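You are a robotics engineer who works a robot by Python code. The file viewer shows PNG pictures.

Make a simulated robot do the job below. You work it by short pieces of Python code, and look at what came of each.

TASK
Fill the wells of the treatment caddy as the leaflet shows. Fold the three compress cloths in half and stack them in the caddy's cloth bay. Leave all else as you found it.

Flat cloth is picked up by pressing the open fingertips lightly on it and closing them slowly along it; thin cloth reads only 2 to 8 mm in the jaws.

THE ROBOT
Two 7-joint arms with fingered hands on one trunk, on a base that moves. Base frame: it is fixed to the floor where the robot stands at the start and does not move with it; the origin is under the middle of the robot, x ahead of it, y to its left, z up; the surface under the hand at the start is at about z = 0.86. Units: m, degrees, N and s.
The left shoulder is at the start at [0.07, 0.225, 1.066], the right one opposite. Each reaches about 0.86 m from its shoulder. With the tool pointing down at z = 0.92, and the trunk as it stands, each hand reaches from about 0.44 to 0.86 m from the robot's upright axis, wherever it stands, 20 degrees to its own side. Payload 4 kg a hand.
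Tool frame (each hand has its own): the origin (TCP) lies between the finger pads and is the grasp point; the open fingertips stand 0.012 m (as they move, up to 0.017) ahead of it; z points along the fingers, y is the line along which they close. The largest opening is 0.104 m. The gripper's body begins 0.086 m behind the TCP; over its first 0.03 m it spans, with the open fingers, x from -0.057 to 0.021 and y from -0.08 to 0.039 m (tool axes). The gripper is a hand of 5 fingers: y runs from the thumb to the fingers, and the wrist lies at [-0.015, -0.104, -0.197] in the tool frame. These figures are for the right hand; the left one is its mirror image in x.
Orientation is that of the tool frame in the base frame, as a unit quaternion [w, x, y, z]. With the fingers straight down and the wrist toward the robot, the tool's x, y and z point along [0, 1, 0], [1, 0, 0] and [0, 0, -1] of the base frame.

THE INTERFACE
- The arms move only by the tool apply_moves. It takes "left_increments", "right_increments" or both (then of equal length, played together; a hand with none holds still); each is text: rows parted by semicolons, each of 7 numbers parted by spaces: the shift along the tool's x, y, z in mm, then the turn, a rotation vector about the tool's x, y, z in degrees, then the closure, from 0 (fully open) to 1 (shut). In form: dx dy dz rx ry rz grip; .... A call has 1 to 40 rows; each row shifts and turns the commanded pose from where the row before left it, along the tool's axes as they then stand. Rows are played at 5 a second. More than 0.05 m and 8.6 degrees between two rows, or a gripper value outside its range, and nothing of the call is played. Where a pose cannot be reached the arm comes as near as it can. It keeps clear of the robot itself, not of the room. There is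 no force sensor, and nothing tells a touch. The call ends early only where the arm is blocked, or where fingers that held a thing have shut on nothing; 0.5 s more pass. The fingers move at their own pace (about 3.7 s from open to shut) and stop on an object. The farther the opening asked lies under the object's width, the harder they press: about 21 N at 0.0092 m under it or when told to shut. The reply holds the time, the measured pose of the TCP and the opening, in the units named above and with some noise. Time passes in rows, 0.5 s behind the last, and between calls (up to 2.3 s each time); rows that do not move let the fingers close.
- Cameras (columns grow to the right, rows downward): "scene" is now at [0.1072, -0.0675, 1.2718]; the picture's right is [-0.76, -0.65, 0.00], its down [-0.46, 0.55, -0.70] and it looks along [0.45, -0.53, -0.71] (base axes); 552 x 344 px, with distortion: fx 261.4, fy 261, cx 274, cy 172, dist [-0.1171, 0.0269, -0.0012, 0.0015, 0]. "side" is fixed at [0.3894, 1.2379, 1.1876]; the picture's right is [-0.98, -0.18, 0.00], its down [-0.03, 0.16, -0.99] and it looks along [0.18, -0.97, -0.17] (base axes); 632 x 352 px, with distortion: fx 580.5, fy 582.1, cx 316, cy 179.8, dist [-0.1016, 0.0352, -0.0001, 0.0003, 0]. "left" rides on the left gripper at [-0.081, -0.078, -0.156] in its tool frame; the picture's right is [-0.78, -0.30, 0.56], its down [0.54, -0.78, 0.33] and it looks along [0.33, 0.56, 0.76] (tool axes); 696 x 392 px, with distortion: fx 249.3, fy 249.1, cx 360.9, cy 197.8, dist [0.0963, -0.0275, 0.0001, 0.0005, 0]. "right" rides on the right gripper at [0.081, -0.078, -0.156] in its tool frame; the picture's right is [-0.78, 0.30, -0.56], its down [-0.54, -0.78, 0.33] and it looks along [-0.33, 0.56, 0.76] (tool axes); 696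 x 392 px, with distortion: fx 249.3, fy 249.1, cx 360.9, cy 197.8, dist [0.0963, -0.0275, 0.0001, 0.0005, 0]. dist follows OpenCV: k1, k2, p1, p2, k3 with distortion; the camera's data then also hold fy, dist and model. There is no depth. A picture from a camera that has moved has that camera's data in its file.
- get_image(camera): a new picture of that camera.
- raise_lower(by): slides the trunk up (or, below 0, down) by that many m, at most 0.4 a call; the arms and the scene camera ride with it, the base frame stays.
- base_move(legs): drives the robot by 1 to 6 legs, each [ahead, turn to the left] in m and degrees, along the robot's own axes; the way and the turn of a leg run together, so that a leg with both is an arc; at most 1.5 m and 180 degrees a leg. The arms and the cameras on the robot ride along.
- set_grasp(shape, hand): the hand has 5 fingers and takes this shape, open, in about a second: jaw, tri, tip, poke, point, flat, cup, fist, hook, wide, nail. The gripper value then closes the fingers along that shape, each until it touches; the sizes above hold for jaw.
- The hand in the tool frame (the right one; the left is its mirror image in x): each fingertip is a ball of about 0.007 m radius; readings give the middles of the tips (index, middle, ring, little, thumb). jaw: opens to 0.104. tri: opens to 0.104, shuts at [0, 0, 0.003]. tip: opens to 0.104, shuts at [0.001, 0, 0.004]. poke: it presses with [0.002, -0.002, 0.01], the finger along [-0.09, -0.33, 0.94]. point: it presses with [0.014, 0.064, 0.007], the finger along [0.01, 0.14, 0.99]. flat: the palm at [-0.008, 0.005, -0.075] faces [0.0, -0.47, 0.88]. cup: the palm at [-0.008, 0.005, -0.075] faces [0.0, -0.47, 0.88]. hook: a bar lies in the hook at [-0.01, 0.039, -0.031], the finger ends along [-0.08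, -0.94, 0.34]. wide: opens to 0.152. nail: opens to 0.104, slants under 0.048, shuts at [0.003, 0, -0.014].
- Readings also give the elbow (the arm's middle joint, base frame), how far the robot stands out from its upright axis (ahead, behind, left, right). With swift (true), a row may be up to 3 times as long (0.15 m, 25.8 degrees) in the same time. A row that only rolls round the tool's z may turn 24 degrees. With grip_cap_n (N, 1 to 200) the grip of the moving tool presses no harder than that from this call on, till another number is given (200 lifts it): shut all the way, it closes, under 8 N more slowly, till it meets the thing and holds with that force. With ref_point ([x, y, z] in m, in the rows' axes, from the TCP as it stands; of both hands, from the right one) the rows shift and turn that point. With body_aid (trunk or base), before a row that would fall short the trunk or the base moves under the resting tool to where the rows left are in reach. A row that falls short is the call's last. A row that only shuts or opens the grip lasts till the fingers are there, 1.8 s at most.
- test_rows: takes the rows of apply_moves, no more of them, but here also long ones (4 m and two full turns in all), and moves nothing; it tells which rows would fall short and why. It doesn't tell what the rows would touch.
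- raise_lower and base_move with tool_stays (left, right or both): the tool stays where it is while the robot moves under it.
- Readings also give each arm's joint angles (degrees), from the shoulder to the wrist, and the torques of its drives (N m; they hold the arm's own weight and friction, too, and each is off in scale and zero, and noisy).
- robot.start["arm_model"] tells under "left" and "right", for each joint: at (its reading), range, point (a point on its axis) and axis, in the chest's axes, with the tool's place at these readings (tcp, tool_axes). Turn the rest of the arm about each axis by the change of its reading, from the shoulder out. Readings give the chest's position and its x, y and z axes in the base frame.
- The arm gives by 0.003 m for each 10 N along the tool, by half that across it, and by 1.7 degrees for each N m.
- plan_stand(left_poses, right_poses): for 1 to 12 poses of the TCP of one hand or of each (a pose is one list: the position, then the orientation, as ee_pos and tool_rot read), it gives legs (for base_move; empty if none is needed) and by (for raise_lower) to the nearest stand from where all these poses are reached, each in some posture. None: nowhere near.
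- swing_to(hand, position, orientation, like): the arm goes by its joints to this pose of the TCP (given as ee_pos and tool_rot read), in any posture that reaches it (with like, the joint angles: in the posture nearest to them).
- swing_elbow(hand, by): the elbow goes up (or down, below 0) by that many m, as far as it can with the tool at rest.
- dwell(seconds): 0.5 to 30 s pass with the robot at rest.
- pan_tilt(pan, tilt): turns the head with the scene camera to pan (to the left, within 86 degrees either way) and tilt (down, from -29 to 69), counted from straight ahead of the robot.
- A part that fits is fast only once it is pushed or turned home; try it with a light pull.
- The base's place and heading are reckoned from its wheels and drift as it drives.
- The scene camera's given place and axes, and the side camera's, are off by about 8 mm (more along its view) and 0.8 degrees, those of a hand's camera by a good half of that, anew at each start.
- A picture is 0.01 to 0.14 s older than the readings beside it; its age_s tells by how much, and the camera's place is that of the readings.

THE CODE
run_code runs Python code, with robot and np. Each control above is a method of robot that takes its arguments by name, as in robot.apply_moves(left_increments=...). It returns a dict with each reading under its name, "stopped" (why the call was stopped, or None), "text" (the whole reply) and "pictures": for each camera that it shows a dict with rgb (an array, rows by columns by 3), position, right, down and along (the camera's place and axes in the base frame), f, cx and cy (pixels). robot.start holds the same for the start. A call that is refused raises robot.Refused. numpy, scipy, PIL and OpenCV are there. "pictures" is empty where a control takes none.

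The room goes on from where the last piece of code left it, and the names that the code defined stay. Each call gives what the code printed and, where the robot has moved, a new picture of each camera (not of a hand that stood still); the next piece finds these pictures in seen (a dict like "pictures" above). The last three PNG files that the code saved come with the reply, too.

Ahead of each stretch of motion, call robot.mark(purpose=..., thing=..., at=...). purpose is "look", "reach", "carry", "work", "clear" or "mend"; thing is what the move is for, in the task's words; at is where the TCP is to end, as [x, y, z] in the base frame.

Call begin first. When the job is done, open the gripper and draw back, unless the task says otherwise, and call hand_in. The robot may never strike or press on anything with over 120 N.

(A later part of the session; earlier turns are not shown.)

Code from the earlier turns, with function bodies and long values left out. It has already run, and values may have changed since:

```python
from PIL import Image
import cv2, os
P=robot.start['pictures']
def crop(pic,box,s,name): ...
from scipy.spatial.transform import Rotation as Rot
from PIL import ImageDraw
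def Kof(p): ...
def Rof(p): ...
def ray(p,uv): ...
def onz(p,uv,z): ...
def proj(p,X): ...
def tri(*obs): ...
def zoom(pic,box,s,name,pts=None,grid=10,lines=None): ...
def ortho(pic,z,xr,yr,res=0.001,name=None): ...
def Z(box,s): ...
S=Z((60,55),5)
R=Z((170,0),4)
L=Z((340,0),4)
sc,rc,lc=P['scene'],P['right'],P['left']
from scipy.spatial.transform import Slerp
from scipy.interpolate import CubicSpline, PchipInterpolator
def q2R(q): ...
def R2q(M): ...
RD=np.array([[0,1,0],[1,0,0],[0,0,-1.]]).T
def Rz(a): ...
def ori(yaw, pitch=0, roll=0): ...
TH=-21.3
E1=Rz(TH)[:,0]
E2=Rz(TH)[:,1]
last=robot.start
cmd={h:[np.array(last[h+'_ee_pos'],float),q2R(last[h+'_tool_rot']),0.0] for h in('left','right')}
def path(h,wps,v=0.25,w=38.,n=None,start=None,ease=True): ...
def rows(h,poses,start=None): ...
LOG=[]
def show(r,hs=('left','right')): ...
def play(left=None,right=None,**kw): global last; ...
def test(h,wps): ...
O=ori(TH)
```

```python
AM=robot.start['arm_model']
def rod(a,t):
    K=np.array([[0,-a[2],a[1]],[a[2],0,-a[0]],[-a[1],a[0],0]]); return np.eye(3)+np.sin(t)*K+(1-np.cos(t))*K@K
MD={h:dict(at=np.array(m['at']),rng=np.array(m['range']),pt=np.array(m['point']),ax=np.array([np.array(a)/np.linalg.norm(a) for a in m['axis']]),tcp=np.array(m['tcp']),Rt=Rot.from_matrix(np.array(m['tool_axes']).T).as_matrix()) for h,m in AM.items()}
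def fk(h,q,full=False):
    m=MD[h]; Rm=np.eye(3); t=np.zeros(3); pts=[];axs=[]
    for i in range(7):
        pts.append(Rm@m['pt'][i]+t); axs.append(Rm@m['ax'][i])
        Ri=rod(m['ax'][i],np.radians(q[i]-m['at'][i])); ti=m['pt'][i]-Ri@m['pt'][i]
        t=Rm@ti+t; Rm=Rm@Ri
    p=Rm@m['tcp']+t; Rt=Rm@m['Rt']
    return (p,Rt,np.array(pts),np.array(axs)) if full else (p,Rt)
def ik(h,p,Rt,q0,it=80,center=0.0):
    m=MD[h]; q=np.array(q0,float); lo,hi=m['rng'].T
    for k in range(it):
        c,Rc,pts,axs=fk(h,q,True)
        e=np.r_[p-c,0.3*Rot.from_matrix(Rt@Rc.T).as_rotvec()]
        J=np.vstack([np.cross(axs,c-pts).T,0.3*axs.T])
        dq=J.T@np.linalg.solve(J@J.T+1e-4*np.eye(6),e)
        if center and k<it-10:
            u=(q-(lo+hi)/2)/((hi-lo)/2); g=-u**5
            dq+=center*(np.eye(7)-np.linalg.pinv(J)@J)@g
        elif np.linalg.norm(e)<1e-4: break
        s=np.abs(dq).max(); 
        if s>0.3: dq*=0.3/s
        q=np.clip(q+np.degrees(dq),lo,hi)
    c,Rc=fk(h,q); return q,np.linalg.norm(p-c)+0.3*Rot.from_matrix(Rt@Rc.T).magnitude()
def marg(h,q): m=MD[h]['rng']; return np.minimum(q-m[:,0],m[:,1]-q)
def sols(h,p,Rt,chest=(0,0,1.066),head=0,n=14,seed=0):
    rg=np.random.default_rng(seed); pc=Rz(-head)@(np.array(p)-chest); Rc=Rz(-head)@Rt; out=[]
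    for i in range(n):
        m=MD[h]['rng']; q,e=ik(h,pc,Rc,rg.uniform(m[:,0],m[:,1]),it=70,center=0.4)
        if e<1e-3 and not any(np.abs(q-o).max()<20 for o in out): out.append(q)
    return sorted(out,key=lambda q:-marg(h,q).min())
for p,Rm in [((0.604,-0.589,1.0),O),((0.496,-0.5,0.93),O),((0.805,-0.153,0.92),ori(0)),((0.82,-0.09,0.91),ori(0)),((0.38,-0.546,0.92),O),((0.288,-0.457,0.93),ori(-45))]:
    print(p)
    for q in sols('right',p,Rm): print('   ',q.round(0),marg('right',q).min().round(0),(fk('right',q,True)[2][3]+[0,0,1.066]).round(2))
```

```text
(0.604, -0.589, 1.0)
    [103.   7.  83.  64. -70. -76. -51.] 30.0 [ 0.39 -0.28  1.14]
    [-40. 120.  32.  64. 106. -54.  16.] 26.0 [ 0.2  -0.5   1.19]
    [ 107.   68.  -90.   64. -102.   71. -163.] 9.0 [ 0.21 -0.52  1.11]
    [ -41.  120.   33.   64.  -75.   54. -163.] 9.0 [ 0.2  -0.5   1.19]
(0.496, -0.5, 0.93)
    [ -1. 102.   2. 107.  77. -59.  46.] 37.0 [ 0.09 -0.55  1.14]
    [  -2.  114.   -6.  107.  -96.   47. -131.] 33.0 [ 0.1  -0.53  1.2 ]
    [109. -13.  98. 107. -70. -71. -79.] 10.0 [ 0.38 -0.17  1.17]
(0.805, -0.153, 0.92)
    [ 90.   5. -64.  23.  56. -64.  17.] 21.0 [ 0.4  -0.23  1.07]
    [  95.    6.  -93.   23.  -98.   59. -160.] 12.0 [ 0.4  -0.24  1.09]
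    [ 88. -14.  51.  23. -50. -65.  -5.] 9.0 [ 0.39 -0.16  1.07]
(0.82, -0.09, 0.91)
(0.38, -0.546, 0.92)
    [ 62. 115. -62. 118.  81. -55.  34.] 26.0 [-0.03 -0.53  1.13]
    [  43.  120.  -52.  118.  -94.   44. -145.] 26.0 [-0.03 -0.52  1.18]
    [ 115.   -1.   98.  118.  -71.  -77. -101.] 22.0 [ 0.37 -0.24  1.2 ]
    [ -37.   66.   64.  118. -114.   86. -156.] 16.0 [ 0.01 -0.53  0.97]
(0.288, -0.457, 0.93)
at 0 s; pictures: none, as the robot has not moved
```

```python
for n,uv in dict(blueC=L(84,434),pinkC=L(152,522),pinkB=L(167,618),blueA=L(390,692),pinkA=L(612,413)).items(): print(n,onz(lc,uv,0.923))
for uv in [(2,255),(30,280),(44,320),(42,350),(28,358),(10,380)]:
    print(uv,[onz(rc,uv,z).round(2) for z in(0,0.2,0.4,0.8)])
im=P['right']['rgb'].astype(float)/255
Image.fromarray((im**0.5*255).astype('u1')).resize((1392,784),Image.BICUBIC).save('a.png')
im=P['scene']['rgb'].astype(float)/255
Image.fromarray((im**0.6*255).astype('u1')).resize((1104,688),Image.BICUBIC).save('b.png')
im=P['side']['rgb'].astype(float)/255
Image.fromarray((im**0.7*255).astype('u1')).resize((1580,880),Image.BICUBIC).save('c.png')
```

```text
blueC [ 0.8234 -0.0879  0.923 ]
pinkC [ 0.7576 -0.0962  0.923 ]
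pinkB [ 0.7141 -0.0851  0.923 ]
blueA [ 0.6374 -0.1354  0.923 ]
pinkA [ 0.6758 -0.2249  0.923 ]
(2, 255) [array([0.26, 0.02, 0.  ]), array([ 0.26, -0.06,  0.2 ]), array([ 0.26, -0.13,  0.4 ]), array([ 0.27, -0.28,  0.8 ])]
(30, 280) [array([ 0.23, -0.08,  0.  ]), array([ 0.24, -0.14,  0.2 ]), array([ 0.24, -0.19,  0.4 ]), array([ 0.26, -0.31,  0.8 ])]
(44, 320) [array([ 0.16, -0.17,  0.  ]), array([ 0.18, -0.21,  0.2 ]), array([ 0.19, -0.26,  0.4 ]), array([ 0.23, -0.34,  0.8 ])]
(42, 350) [array([ 0.1 , -0.22,  0.  ]), array([ 0.12, -0.25,  0.2 ]), array([ 0.15, -0.29,  0.4 ]), array([ 0.21, -0.36,  0.8 ])]
(28, 358) [array([ 0.07, -0.2 ,  0.  ]), array([ 0.1 , -0.24,  0.2 ]), array([ 0.14, -0.28,  0.4 ]), array([ 0.2 , -0.35,  0.8 ])]
(10, 380) [array([ 0.02, -0.21,  0.  ]), array([ 0.06, -0.24,  0.2 ]), array([ 0.1 , -0.28,  0.4 ]), array([ 0.19, -0.35,  0.8 ])]
at 0 s; pictures: a.png, b.png, c.png
```

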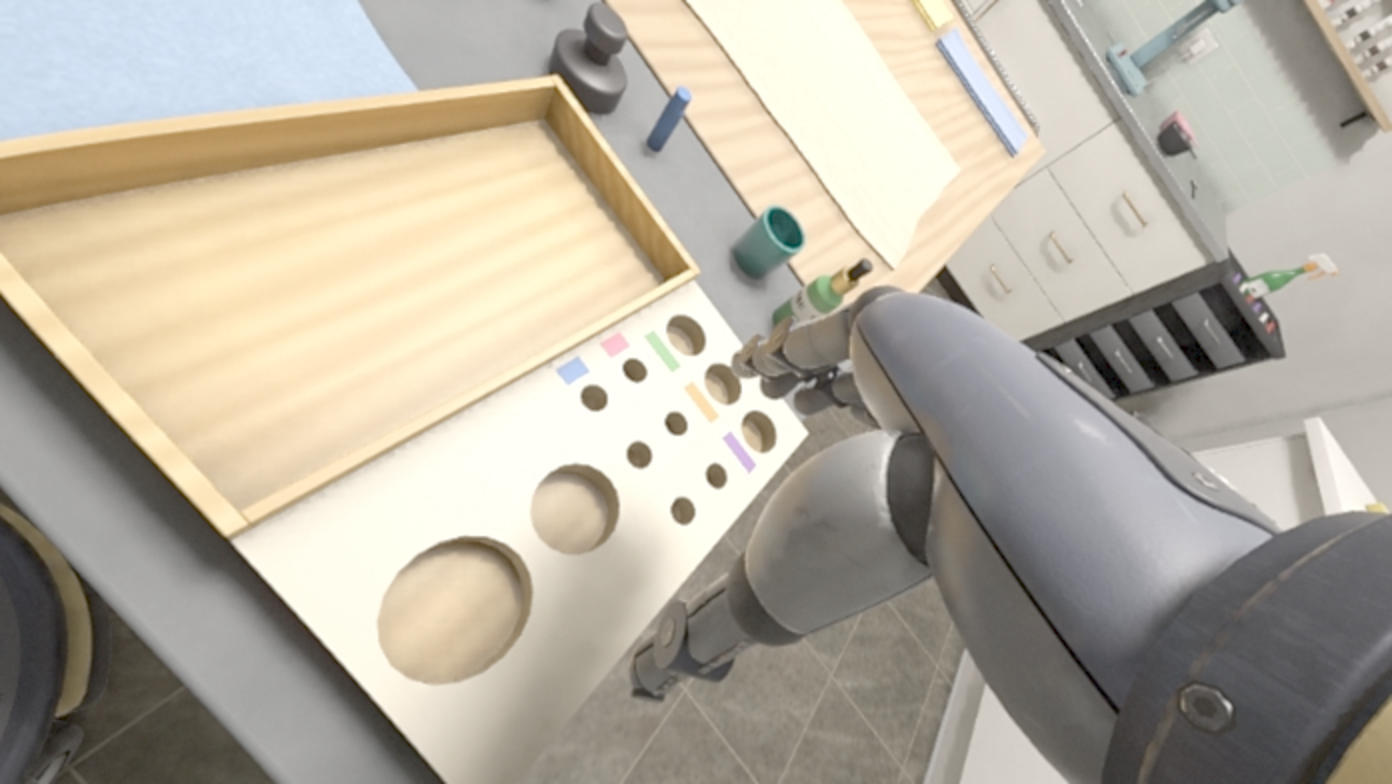

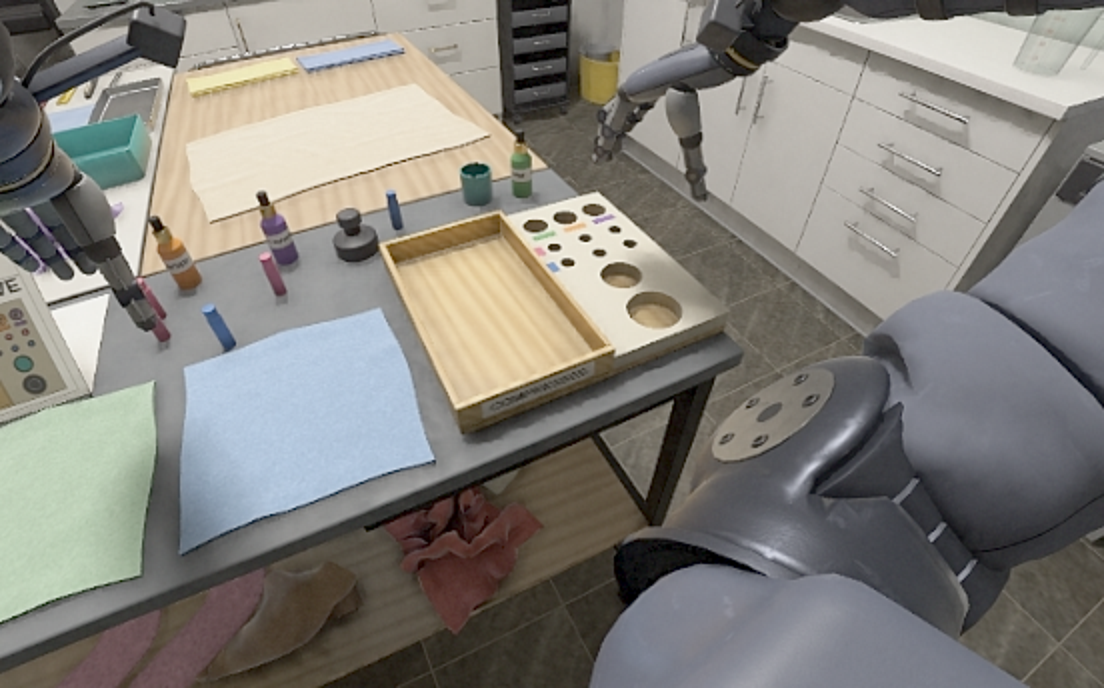

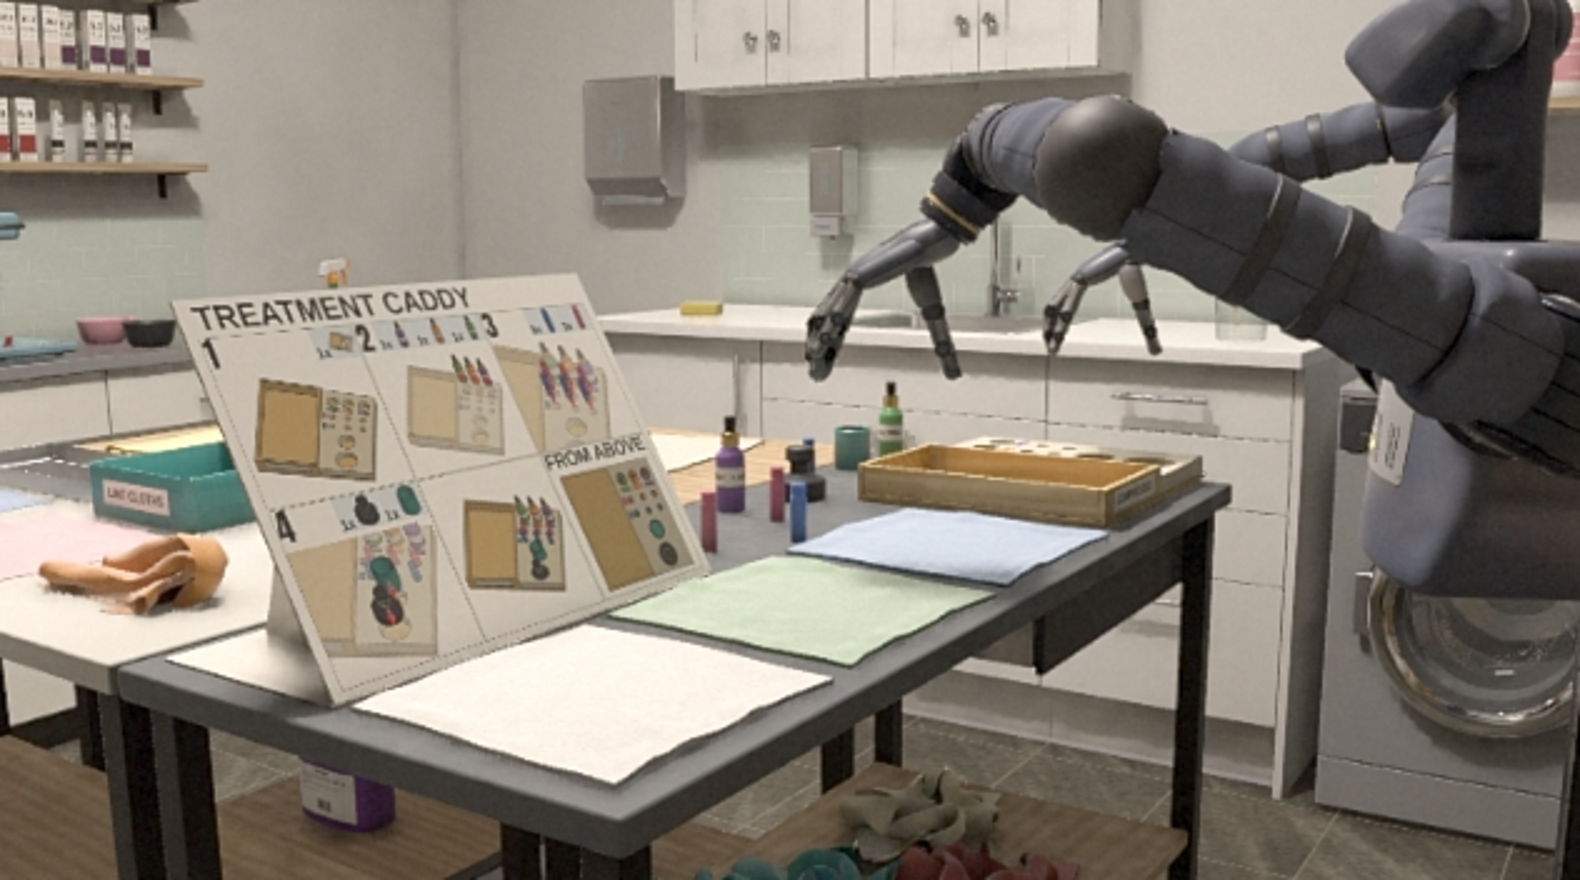

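```python
sd=P['side']
def ab(X): return np.array([X@E1,X@E2,X[2]])
for n,o in dict(TR=[(sd,(576/2.5,273/2.5)),(lc,(222,9.5))],TL=[(sd,(172/2.5,299/2.5)),(lc,(99,140))],BR=[(sd,(710/2.5,570/2.5)),(lc,(357,214))]).items():
    X,e=tri(*o); print(n,X.round(3),ab(X).round(3),e)
keys=[((0.604,-0.589,1.03),-21),((0.604,-0.589,0.92),-21),((0.496,-0.5,1.0),-21),((0.496,-0.5,0.93),-21),((0.805,-0.153,1.03),0),((0.805,-0.153,0.92),0),((0.823,-0.088,0.91),0),((0.823,-0.088,1.0),0),((0.414,-0.464,0.92),-21),((0.637,-0.135,0.91),-10),((0.38,-0.546,1.0),-21),((0.38,-0.546,0.92),-21),((0.35,-0.485,0.92),-21),((0.288,-0.457,0.93),10)]
for head in (8,14):
  for dz in (0,0.1,0.2):
    q=np.array([90,60,-80,64,90,-60,20.]); print('head',head,'dz',dz)
    prev=None
    for p,y in keys:
        p=np.array(p)
        for s in ([1] if prev is None else (0.25,.5,.75,1)):
            pp=p if prev is None else prev[0]+(p-prev[0])*s; yy=y if prev is None else prev[1]+(y-prev[1])*s
            q,e=ik('right',Rz(-head)@(pp-[0,0,1.066+dz]),ori(yy-head),q,it=25,center=0.3)
        prev=(p,y); print('  ',p,q.round(0),'m',marg('right',q).min().round(0),'e',round(e,3),(Rz(head)@fk('right',q,True)[2][3]+[0,0,1.066+dz]).round(2))
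```

```text
m 50.0 e 0.0 [ 0.2  -0.53  1.06]
   [ 0.496 -0.5    1.   ] [ 71. 100. -50. 107.  78. -79.  36.] m 36.0 e 0.0 [ 0.11 -0.54  1.09]
   [ 0.496 -0.5    0.93 ] [ 56. 106. -53. 110.  76. -62.  42.] m 34.0 e 0.0 [ 0.09 -0.54  1.12]
   [ 0.805 -0.153  1.03 ] [ 99.  19. -70.  35.  62. -76.  21.] m 33.0 e 0.0 [ 0.42 -0.26  1.12]
   [ 0.805 -0.153  0.92 ] [ 88.  25. -71.  46.  58. -69.  29.] m 44.0 e 0.0 [ 0.42 -0.29  1.06]
   [ 0.823 -0.088  0.91 ] [ 88.  11. -68.  29.  54. -66.  27.] m 27.0 e 0.0 [ 0.43 -0.21  1.06]
   [ 0.823 -0.088  1.   ] [100.   1. -63.   7.  55. -67.  14.] m 5.0 e 0.0 [ 0.42 -0.16  1.13]
   [ 0.414 -0.464  0.92 ] [ 77. 117. -71. 129.  73. -65.  47.] m 15.0 e 0.0 [ 0.01 -0.53  1.1 ]
   [ 0.637 -0.135  0.91 ] [ 91.  45. -84. 100.  56. -85.  73.] m 30.0 e 0.0 [ 0.37 -0.4   1.07]
   [ 0.38  -0.546  1.   ] [ 84. 122. -62. 115.  88. -75.  24.] m 25.0 e 0.0 [-0.02 -0.52  1.09]
   [ 0.38  -0.546  0.92 ] [ 83. 125. -77. 119.  81. -60.  27.] m 22.0 e 0.0 [-0.03 -0.51  1.09]
   [ 0.35  -0.485  0.92 ] [ 85. 131. -77. 133.  78. -64.  36.] m 11.0 e 0.0 [-0.06 -0.5   1.09]
   [ 0.288 -0.457  0.93 ] [103. 140. -79. 132. 102. -75. -10.] m 7.0 e 0.0 [-0.1  -0.47  1.01]
head 8 dz 0.1
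   [ 0.604 -0.589  1.03 ] [ 88.  84. -77.  73.  75. -66.  19.] m 49.0 e 0.0 [ 0.2  -0.53  1.17]
   [ 0.604 -0.589  0.92 ] [ 62.  84. -68.  74.  75. -49.  24.] m 63.0 e 0.0 [ 0.19 -0.53  1.15]
   [ 0.496 -0.5    1.   ] [ 57. 106. -59. 111.  73. -58.  45.] m 33.0 e 0.0 [ 0.09 -0.54  1.22]
   [ 0.496 -0.5    0.93 ] [ 48. 105. -64. 111.  64. -46.  53.] m 33.0 e 0.0 [ 0.1  -0.54  1.22]
   [ 0.805 -0.153  1.03 ] [ 87.  24. -65.  46.  54. -71.  27.] m 44.0 e 0.0 [ 0.42 -0.29  1.16]
   [ 0.805 -0.153  0.92 ] [ 76.  25. -66.  47.  51. -61.  31.] m 45.0 e 0.0 [ 0.42 -0.29  1.1 ]
   [ 0.823 -0.088  0.91 ] [ 79.  10. -64.  28.  48. -57.  28.] m 26.0 e 0.0 [ 0.43 -0.21  1.11]
   [ 0.823 -0.088  1.   ] [ 86.  11. -64.  30.  50. -66.  26.] m 28.0 e 0.0 [ 0.43 -0.21  1.15]
   [ 0.414 -0.464  0.92 ] [ 53. 116. -76. 129.  53. -43.  66.] m 15.0 e 0.0 [ 0.04 -0.53  1.25]
   [ 0.637 -0.135  0.91 ] [ 71.  44. -74. 100.  42. -83.  72.] m 32.0 e 0.0 [ 0.37 -0.39  1.09]
   [ 0.38  -0.546  1.   ] [ 68. 127. -75. 119.  83. -48.  30.] m 20.0 e 0.0 [-0.03 -0.51  1.24]
   [ 0.38  -0.546  0.92 ] [ 62. 124. -86. 119.  68. -33.  42.] m 23.0 e 0.0 [-0.01 -0.52  1.25]
   [ 0.35  -0.485  0.92 ] [ 56. 129. -85. 133.  53. -33.  61.] m 11.0 e 0.0 [-0.02 -0.5   1.27]
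   [ 0.288 -0.457  0.93 ] [ 19. 142. -83. 133.  57.  16.  38.] m 5.0 e 0.0 [ 0.05 -0.44  1.4 ]
head 8 dz 0.2
   [ 0.604 -0.589  1.03 ] [ 74.  85. -80.  74.  76. -50.  24.] m 62.0 e 0.0 [ 0.19 -0.53  1.26]
   [ 0.604 -0.589  0.92 ] [ 48.  79. -67.  68.  73. -36.  26.] m 66.0 e 0.0 [ 0.21 -0.52  1.22]
   [ 0.496 -0.5    1.   ] [ 39. 104. -62. 110.  59. -41.  59.] m 34.0 e 0.0 [ 0.11 -0.54  1.32]
   [ 0.496 -0.5    0.93 ] [ 31.  98. -64. 106.  46. -35.  70.] m 38.0 e 0.0 [ 0.14 -0.54  1.29]
   [ 0.805 -0.153  1.03 ] [ 75.  23. -59.  47.  46. -65.  28.] m 45.0 e 0.0 [ 0.41 -0.29  1.19]
   [ 0.805 -0.153  0.92 ] [ 67.  19. -60.  37.  44. -51.  27.] m 35.0 e 0.0 [ 0.41 -0.26  1.15]
   [ 0.823 -0.088  0.91 ] [ 75.  -2. -61.   2.  50. -40.  16.] m 0.0 e 0.017 [ 0.41 -0.14  1.19]
   [ 0.823 -0.088  1.   ] [ 77.   9. -61.  27.  45. -57.  27.] m 25.0 e 0.0 [ 0.43 -0.2   1.2 ]
   [ 0.414 -0.464  0.92 ] [ 31. 107. -75. 122.  22. -35.  96.] m 22.0 e 0.0 [ 0.11 -0.54  1.33]
   [ 0.637 -0.135  0.91 ] [ 51.  39. -63.  94.  27. -77.  68.] m 38.0 e 0.0 [ 0.34 -0.38  1.11]
   [ 0.38  -0.546  1.   ] [ 30. 125. -75. 118.  48. -15.  72.] m 22.0 e 0.0 [ 0.06 -0.5   1.42]
   [ 0.38  -0.546  0.92 ] [ 44. 113. -91. 113.  27. -19.  85.] m 31.0 e 0.0 [ 0.07 -0.53  1.35]
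   [ 0.35  -0.485  0.92 ] [ 44. 115. -95. 126.  11. -29. 100.] m 18.0 e 0.0 [ 0.06 -0.53  1.35]
   [ 0.288 -0.457  0.93 ] [  49.  126. -105.  127.   -4.   -1.   84.] m 17.0 e 0.0 [ 0.   -0.51  1.38]
head 14 dz 0
   [ 0.604 -0.589  1.03 ] [102.  87. -71.  69.  70. -83.  12.] m 32.0 e 0.0 [ 0.23 -0.51  1.08]
   [ 0.604 -0.589  0.92 ] [ 76.  95. -68.  76.  78. -62.  19.] m 52.0 e 0.0 [ 0.2  -0.52  1.08]
   [ 0.496 -0.5    1.   ] [ 67. 114. -52. 108.  83. -72.  35.] m 33.0 e 0.0 [ 0.1  -0.53  1.12]
   [ 0.496 -0.5    0.93 ] [ 66. 116. -64. 112.  78. -59.  40.] m 31.0 e 0.0 [ 0.09 -0.52  1.13]
   [ 0.805 -0.153  1.03 ] [ 98.  32. -69.  48.  61. -80.  26.] m 35.0 e 0.0 [ 0.44 -0.29  1.11]
   [ 0.805 -0.153  0.92 ] [ 87.  37. -73.  57.  59. -70.  34.] m 45.0 e 0.0 [ 0.43 -0.31  1.06]
   [ 0.823 -0.088  0.91 ] [ 87.  26. -71.  45.  55. -69.  34.] m 43.0 e 0.0 [ 0.45 -0.25  1.06]
   [ 0.823 -0.088  1.   ] [ 96.  22. -70.  38.  58. -75.  28.] m 36.0 e 0.0 [ 0.45 -0.23  1.11]
   [ 0.414 -0.464  0.92 ] [ 82. 128. -75. 130.  75. -64.  43.] m 14.0 e 0.0 [ 0.01 -0.51  1.1 ]
   [ 0.637 -0.135  0.91 ] [ 87.  55. -79. 106.  55. -88.  73.] m 27.0 e 0.0 [ 0.39 -0.4   1.06]
   [ 0.38  -0.546  1.   ] [ 89. 131. -65. 115.  88. -77.  20.] m 16.0 e 0.0 [-0.01 -0.5   1.08]
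   [ 0.38  -0.546  0.92 ] [ 93. 134. -81. 119.  81. -66.  21.] m 13.0 e 0.0 [-0.03 -0.5   1.06]
   [ 0.35  -0.485  0.92 ] [ 96. 140. -80. 133.  78. -70.  29.] m 7.0 e 0.0 [-0.05 -0.48  1.04]
   [ 0.288 -0.457  0.93 ] [113. 147. -77. 131. 100. -86. -13.] m 0.0 e 0.01 [-0.07 -0.45  0.97]
head 14 dz 0.1
   [ 0.604 -0.589  1.03 ] [ 87.  94. -76.  76.  77. -65.  18.] m 50.0 e 0.0 [ 0.2  -0.52  1.17]
   [ 0.604 -0.589  0.92 ] [ 61.  95. -73.  76.  81. -44.  24.] m 52.0 e 0.0 [ 0.2  -0.52  1.17]
   [ 0.496 -0.5    1.   ] [ 60. 117. -66. 113.  76. -52.  43.] m 30.0 e 0.0 [ 0.09 -0.52  1.24]
   [ 0.496 -0.5    0.93 ] [ 54. 114. -75. 113.  65. -41.  53.] m 31.0 e 0.0 [ 0.11 -0.52  1.24]
   [ 0.805 -0.153  1.03 ] [ 84.  36. -64.  57.  54. -74.  31.] m 41.0 e 0.0 [ 0.43 -0.31  1.15]
   [ 0.805 -0.153  0.92 ] [ 74.  37. -67.  57.  52. -63.  35.] m 52.0 e 0.0 [ 0.43 -0.31  1.1 ]
   [ 0.823 -0.088  0.91 ] [ 76.  24. -65.  45.  47. -62.  35.] m 43.0 e 0.0 [ 0.44 -0.25  1.1 ]
   [ 0.823 -0.088  1.   ] [ 84.  25. -65.  46.  51. -70.  33.] m 44.0 e 0.0 [ 0.45 -0.25  1.14]
   [ 0.414 -0.464  0.92 ] [ 54. 126. -83. 130.  52. -36.  67.] m 14.0 e 0.0 [ 0.05 -0.51  1.27]
   [ 0.637 -0.135  0.91 ] [ 67.  53. -70. 106.  42. -83.  74.] m 32.0 e 0.0 [ 0.38 -0.4   1.09]
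   [ 0.38  -0.546  1.   ] [ 72. 137. -80. 119.  86. -47.  25.] m 10.0 e 0.0 [-0.03 -0.49  1.24]
   [ 0.38  -0.546  0.92 ] [ 65. 133. -93. 119.  72. -30.  36.] m 14.0 e 0.0 [-0.   -0.5   1.25]
   [ 0.35  -0.485  0.92 ] [ 54. 138. -91. 133.  51. -26.  62.] m 9.0 e 0.0 [-0.   -0.48  1.3 ]
   [ 0.288 -0.457  0.93 ] [ 24. 146. -95. 132.  53.  20.  39.] m 1.0 e 0.0 [ 0.07 -0.42  1.41]
head 14 dz 0.2
   [ 0.604 -0.589  1.03 ] [ 74.  95. -82.  77.  80. -47.  23.] m 52.0 e 0.0 [ 0.2  -0.52  1.27]
   [ 0.604 -0.589  0.92 ] [ 44.  88. -72.  70.  81. -29.  28.] m 59.0 e 0.0 [ 0.23 -0.51  1.25]
   [ 0.496 -0.5    1.   ] [ 38. 114. -69. 112.  59. -32.  64.] m 32.0 e 0.0 [ 0.13 -0.52  1.36]
   [ 0.496 -0.5    0.93 ] [ 35. 106. -75. 108.  41. -28.  80.] m 36.0 e 0.0 [ 0.16 -0.52  1.33]
   [ 0.805 -0.153  1.03 ] [ 71.  35. -56.  57.  45. -68.  32.] m 47.0 e 0.0 [ 0.43 -0.3   1.18]
   [ 0.805 -0.153  0.92 ] [ 63.  31. -58.  49.  43. -55.  33.] m 47.0 e 0.0 [ 0.42 -0.29  1.14]
   [ 0.823 -0.088  0.91 ] [ 67.  18. -58.  33.  40. -51.  32.] m 31.0 e 0.0 [ 0.43 -0.21  1.15]
   [ 0.823 -0.088  1.   ] [ 72.  23. -58.  44.  42. -63.  33.] m 42.0 e 0.0 [ 0.44 -0.24  1.18]
   [ 0.414 -0.464  0.92 ] [ 35. 114. -87. 123.  13. -30. 107.] m 21.0 e 0.0 [ 0.13 -0.52  1.36]
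   [ 0.637 -0.135  0.91 ] [ 48.  48. -61.  99.  28. -77.  72.] m 38.0 e 0.0 [ 0.35 -0.39  1.12]
   [ 0.38  -0.546  1.   ] [ 33. 131. -86. 118.  36.  -9.  84.] m 16.0 e 0.0 [ 0.08 -0.48  1.43]
   [ 0.38  -0.546  0.92 ] [  52.  120. -103.  113.   22.  -16.   89.] m 27.0 e 0.0 [ 0.08 -0.52  1.35]
   [ 0.35  -0.485  0.92 ] [  52.  123. -107.  126.    6.  -26.  103.] m 18.0 e 0.0 [ 0.06 -0.51  1.36]
   [ 0.288 -0.457  0.93 ] [  56.  134. -115.  126.   -6.    2.   82.] m 13.0 e 0.0 [ 0.   -0.49  1.38]
at 0 s; pictures: none, as the robot has not moved
```

```python
for n,o in dict(TR=[(sd,(576/2.5,273/2.5)),(lc,(222,9.5))],TL=[(sd,(172/2.5,299/2.5)),(lc,(99,140))],BR=[(sd,(710/2.5,570/2.5)),(lc,(357,214))]).items():
    X,e=tri(*o); print(n,X.round(3),ab(X).round(3),e)
def snap(cam,n=3):
    ps=[];rs=[]
    for i in range(n):
        r=robot.get_image(camera=cam); ps.append(r['pictures'][cam]); rs.append(r)
    p=dict(ps[0]); p['rgb']=np.mean([x['rgb'].astype(float) for x in ps],0).round().astype('u1')
    p['position']=np.mean([x['position'] for x in ps],0)
    M=Rot.from_matrix([Rof(x) for x in ps]).mean().as_matrix(); p['right'],p['down'],p['along']=M
    p['cam']=cam; p['spread']=np.std([x['position'] for x in ps],0); p['r']=rs[-1]
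    return p
IM={}
for c in('right','left','scene','side'):
    IM[c+'0']=snap(c,4); print(c,IM[c+'0']['position'],IM[c+'0']['spread'])
print(IM['right0']['r'].keys()); print(IM['right0']['r']['text'])
q0=np.array(last['right_joint angles'])
qt,e=ik('right',Rz(-10)@(np.array([0.604,-0.589,1.04])-[0,0,1.066]),ori(TH-10),[90,85,-70,70,75,-75,15],center=0.3); print(qt,e)
for s in np.linspace(0,1,9):
    p,Rm,pts,_=fk('right',q0+(qt-q0)*s,True); print((Rz(10)@p+[0,0,1.066]).round(2),Rm[:,2].round(2),(Rz(10)@pts[3]+[0,0,1.066]).round(2))
```

```text
TR [ 0.829 -0.047  1.128] [0.79  0.257 1.128] [array([-0. , -0.1]), array([0.4, 0.3])]
TL [0.987 0.348 1.125] [0.793 0.683 1.125] [array([0.3, 1.8]), array([-2.2, -1. ])]
BR [0.689 0.012 0.867] [0.638 0.261 0.867] [array([0.3, 0.3]), array([-0.3, -0.5])]
right [ 0.267  -0.4233  1.1751] [0. 0. 0.]
left [ 0.4737 -0.1497  1.1931] [0. 0. 0.]
scene [ 0.1072 -0.0675  1.2718] [0. 0. 0.]
side [0.3894 1.2379 1.1876] [0. 0. 0.]
dict_keys(['stopped', 'text', 'taken', 'pictures'])
taken
[ 98.8859  80.1341 -66.3435  66.4337  68.6032 -84.0659  12.5844] 1.5671066788343963e-09
[ 0.43 -0.44  1.02] [-0.  0. -1.] [ 0.02 -0.45  1.28]
[ 0.5  -0.46  1.08] [ 0.45  0.01 -0.89] [ 0.02 -0.48  1.24]
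[ 0.55 -0.51  1.15] [ 0.74 -0.1  -0.66] [ 0.03 -0.5   1.19]
[ 0.57 -0.59  1.2 ] [ 0.83 -0.3  -0.47] [ 0.05 -0.52  1.15]
[ 0.58 -0.67  1.19] [ 0.75 -0.49 -0.45] [ 0.08 -0.53  1.12]
[ 0.59 -0.72  1.15] [ 0.58 -0.54 -0.6 ] [ 0.11 -0.54  1.09]
[ 0.6  -0.71  1.09] [ 0.4  -0.43 -0.81] [ 0.15 -0.54  1.08]
[ 0.6  -0.67  1.05] [ 0.21 -0.2  -0.96] [ 0.2  -0.53  1.08]
[ 0.6  -0.59  1.04] [-0.  0. -1.] [ 0.24 -0.51  1.09]
at 0 s; pictures: none, as the robot has not moved
```

```python
def sync(r,hs=('left','right')):
    global last
    last=r
    for h in hs: cmd[h]=[np.array(r[h+'_ee_pos'],float),q2R(r[h+'_tool_rot']),cmd[h][2]]
robot.mark(purpose='reach',thing='green bottle',at=[0.604,-0.589,1.04])
r=robot.base_move(legs=[[0,10]]); sync(r); print(r['text'])
print(test('left',[((0.50,0.28,1.06),ori(0))]))
```

```text
time_s: 1.7
left_ee_pos: [0.5546, 0.0268, 1.038]
left_tool_rot: [-0.001, 0.643, 0.765, 0.001]
left_finger_gap: 0.1037
left_shape: jaw
left_fingertips: [[-0.0054, 0.0579, 0.0021], [0.0109, 0.0592, 0.0042], [0.028, 0.0598, -0.0001], [0.0439, 0.0573, -0.0194], [0.0005, -0.0584, 0.0022]]
left_joint angles: [115.4, 7.2, -91.5, 85.4, -101.3, 86.2, -101.2]
left_joint torques: [15.09, 1.43, 4.92, -2.71, -1.03, -0.3, -0.05]
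left_elbow: [0.321, 0.306, 1.207]
right_ee_pos: [0.4247, -0.4388, 1.0186]
right_tool_rot: [-0.001, 0.644, 0.765, 0.0]
right_finger_gap: 0.1037
right_shape: jaw
right_fingertips: [[0.0061, 0.0574, 0.0029], [-0.0111, 0.0593, 0.0039], [-0.0278, 0.0588, 0.0003], [-0.043, 0.0566, -0.0188], [-0.0003, -0.059, 0.0022]]
right_joint angles: [33.6, 140.9, -43.0, 116.5, -40.9, 39.9, 162.4]
right_joint torques: [2.22, 10.2, 6.47, -2.99, 0.12, -0.88, 0.14]
right_elbow: [0.022, -0.446, 1.281]
trunk travel left (down, up): [-0.561, 0.379]
robot x, y, heading: [-0.0003, -0.0002, 9.7]
stands out: [0.63, 0.27, 0.31, 0.57]
chest position: [0.0002, -0.0006, 1.0662]
chest axes: [[0.9854, 0.1705, 0.0], [-0.1705, 0.9854, 0.0005], [0.0001, -0.0005, 1.0]]
head pan, tilt: [-49.7, 45.6]
every row is in reach
left fingertips at the last pose, as now bent (base frame): [[0.558, 0.275, 1.057], [0.559, 0.292, 1.056], [0.56, 0.309, 1.06], [0.557, 0.324, 1.078], [0.441, 0.281, 1.058]]
at 2 s; pictures: scene, right, left, side
```

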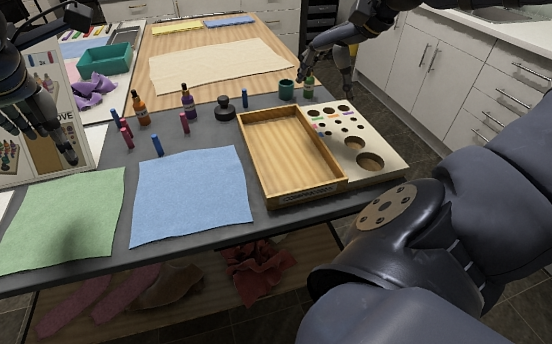

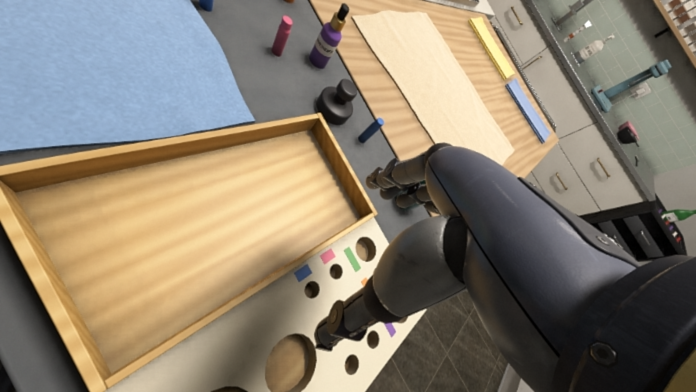

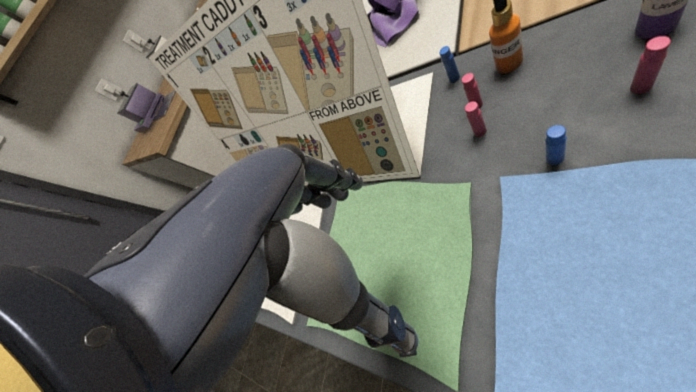

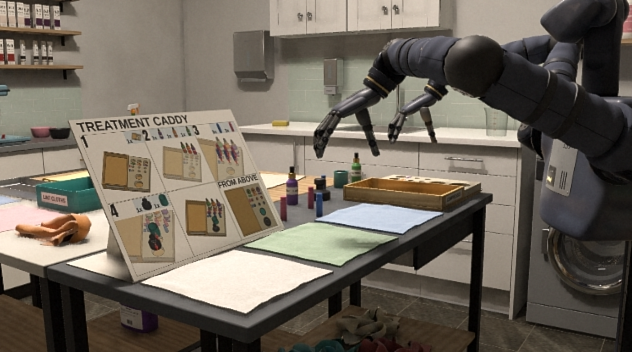

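```python
for c in('right','left','scene'): IM[c+'1']=snap(c,4)
robot.mark(purpose='clear',thing='left hand, out of the way to the sticks',at=[0.53,0.26,1.05])
play(left=path('left',[((0.53,0.26,1.05),ori(10),0)]))
robot.mark(purpose='reach',thing='green bottle',at=[0.604,-0.589,1.04])
r=robot.set_grasp(shape='tri',hand='right'); print(r['right_fingertips'],r['right_finger_gap'])
IM['left2']=snap('left',5)
crop(IM['left2'],(150,0,520,200),4,'a.png')
crop(IM['left1'],(280,0,440,190),6,'b.png')
```

```text
t 3.3 stopped None chest z 1.0662
left [0.5303, 0.2612, 1.0494] err mm [ 0.3  1.2 -0.6] deg [-0.16 -0.01 -0.18] gap 0.1037 q [114.9, 43.2, -90.3, 102.0, -100.4, 83.4, -120.6] elb [0.222, 0.481, 1.173]
[[0.0084, 0.0581, 0.0027], [-0.0091, 0.0591, 0.0038], [-0.0246, -0.0071, -0.0514], [-0.0365, -0.0091, -0.0551], [-0.0003, -0.059, 0.0022]] 0.1022
at 4 s; pictures: scene, left, side, a.png, b.png
```

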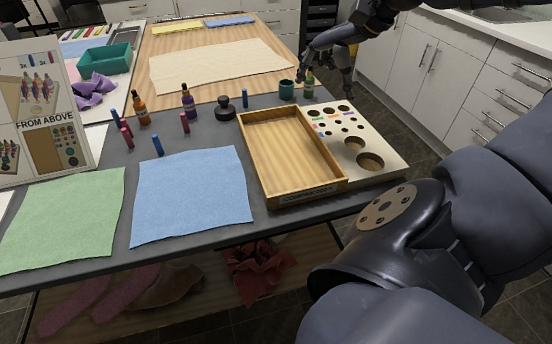

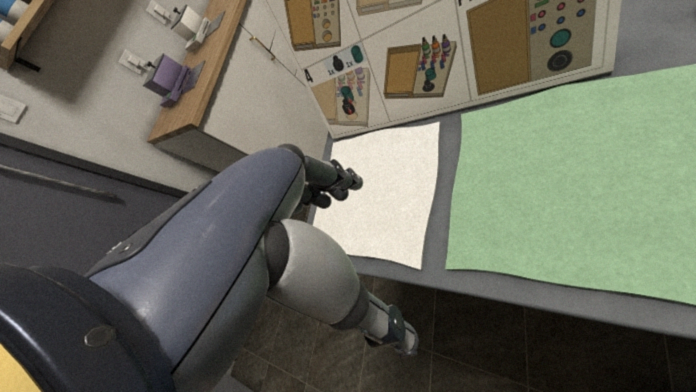

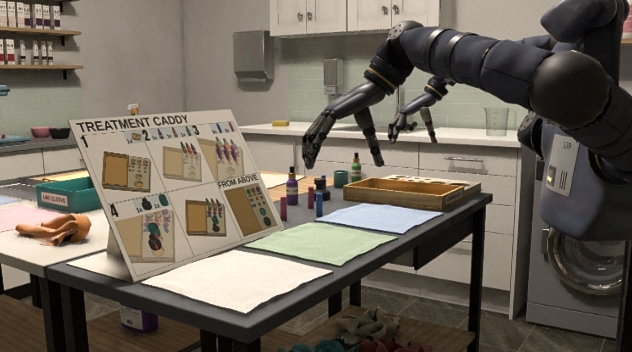

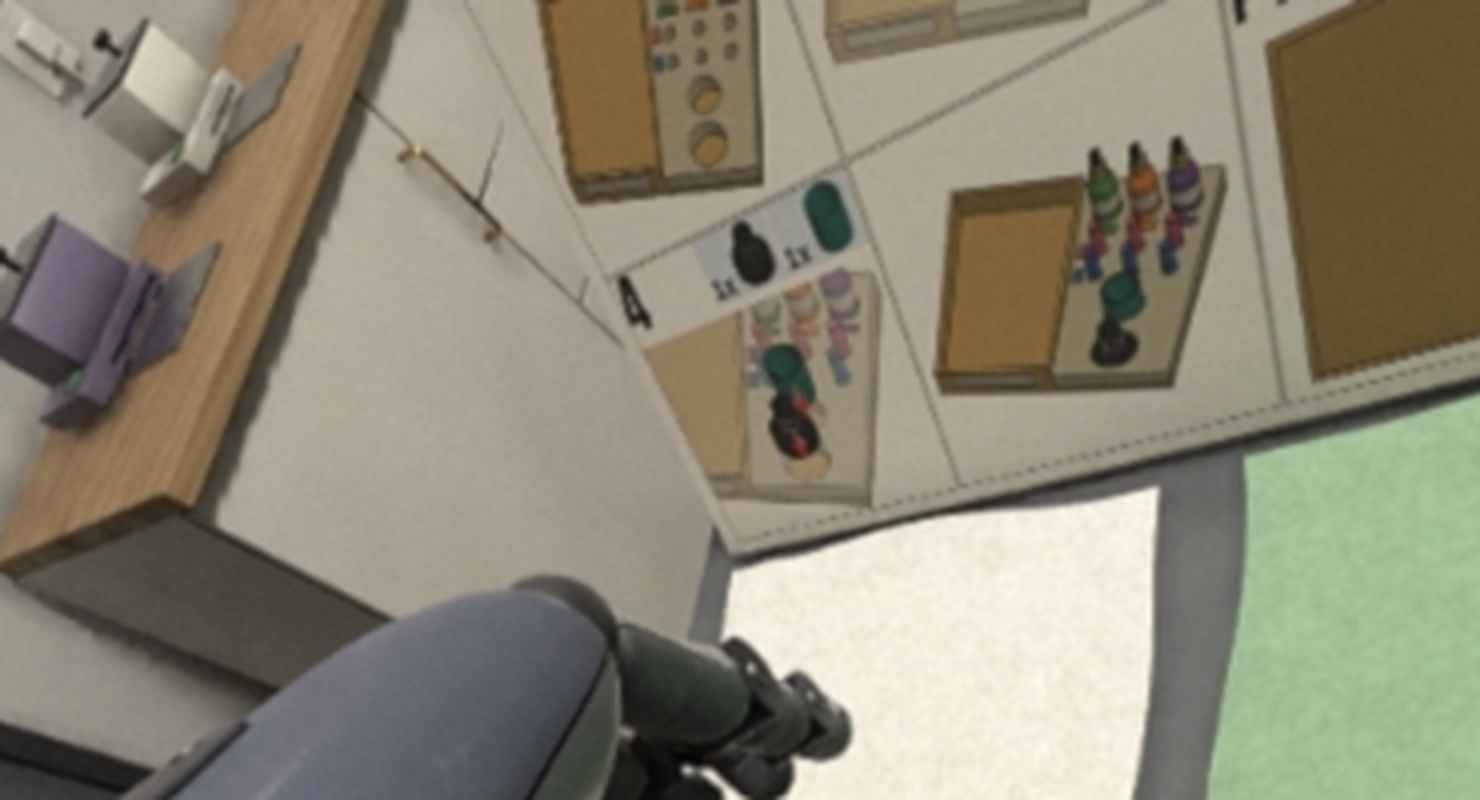

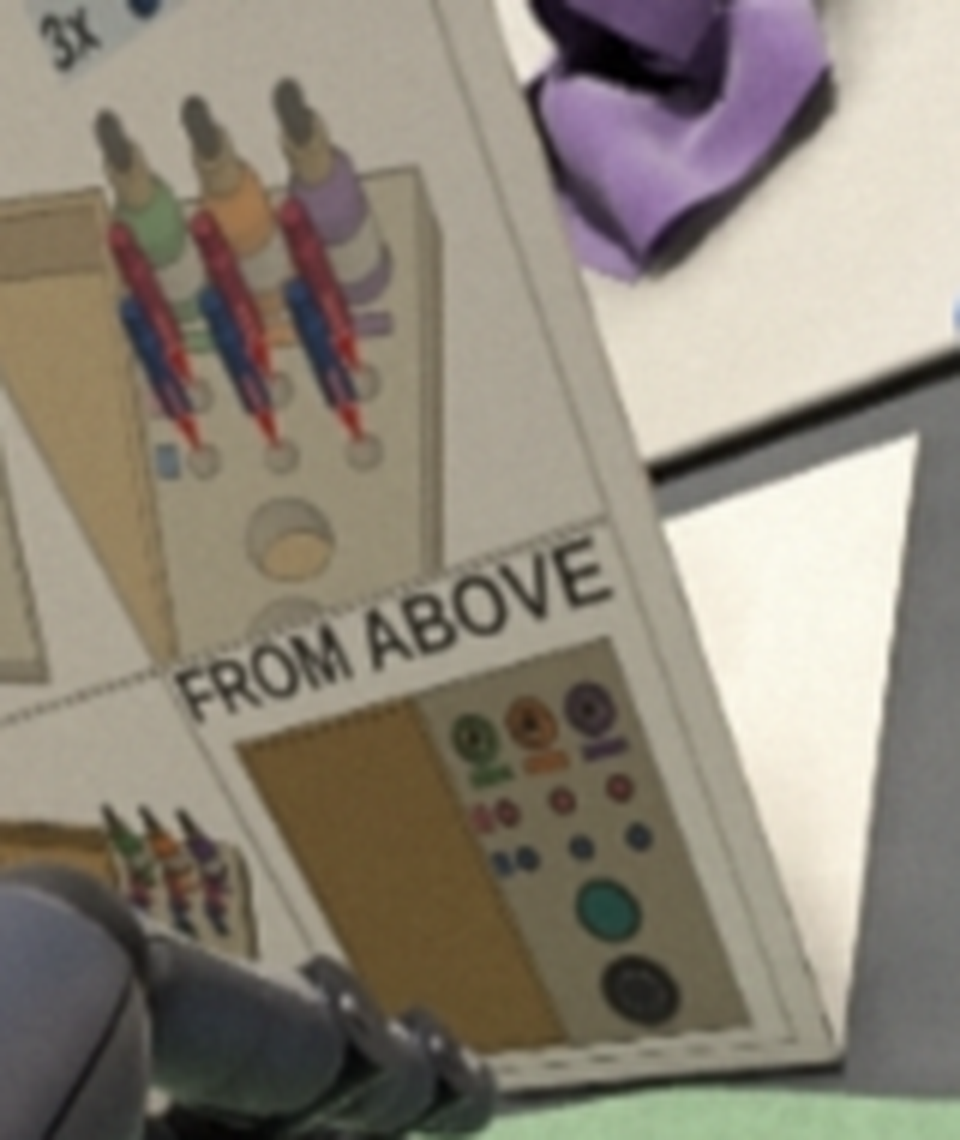

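```python
IM['right1t']=snap('right',4)
r=robot.swing_to(hand='right',position=[0.604,-0.589,1.03],orientation=R2q(O),like=[97,80,-68,67,69,-82,13])
last=r; cmd['right']=[np.array([0.604,-0.589,1.03]),O,0.0]; show(r,['right'])
IM['right2']=snap('right',4)
crop(IM['left2'],(320,30,470,130),8,'a.png')
zoom(IM['right2'],(120,90,440,392),4,'b.png')
```

```text
t 7.7 stopped None chest z 1.0698
right [0.6041, -0.5889, 1.0294] err mm [ 0.1  0.1 -0.6] deg [-0.13  0.19 -0.05] gap 0.1021 q [89.6, 80.5, -57.9, 68.0, 67.6, -83.3, 13.3] elb [0.232, -0.516, 1.08]
at 8 s; pictures: scene, right, side, a.png, b.png
```

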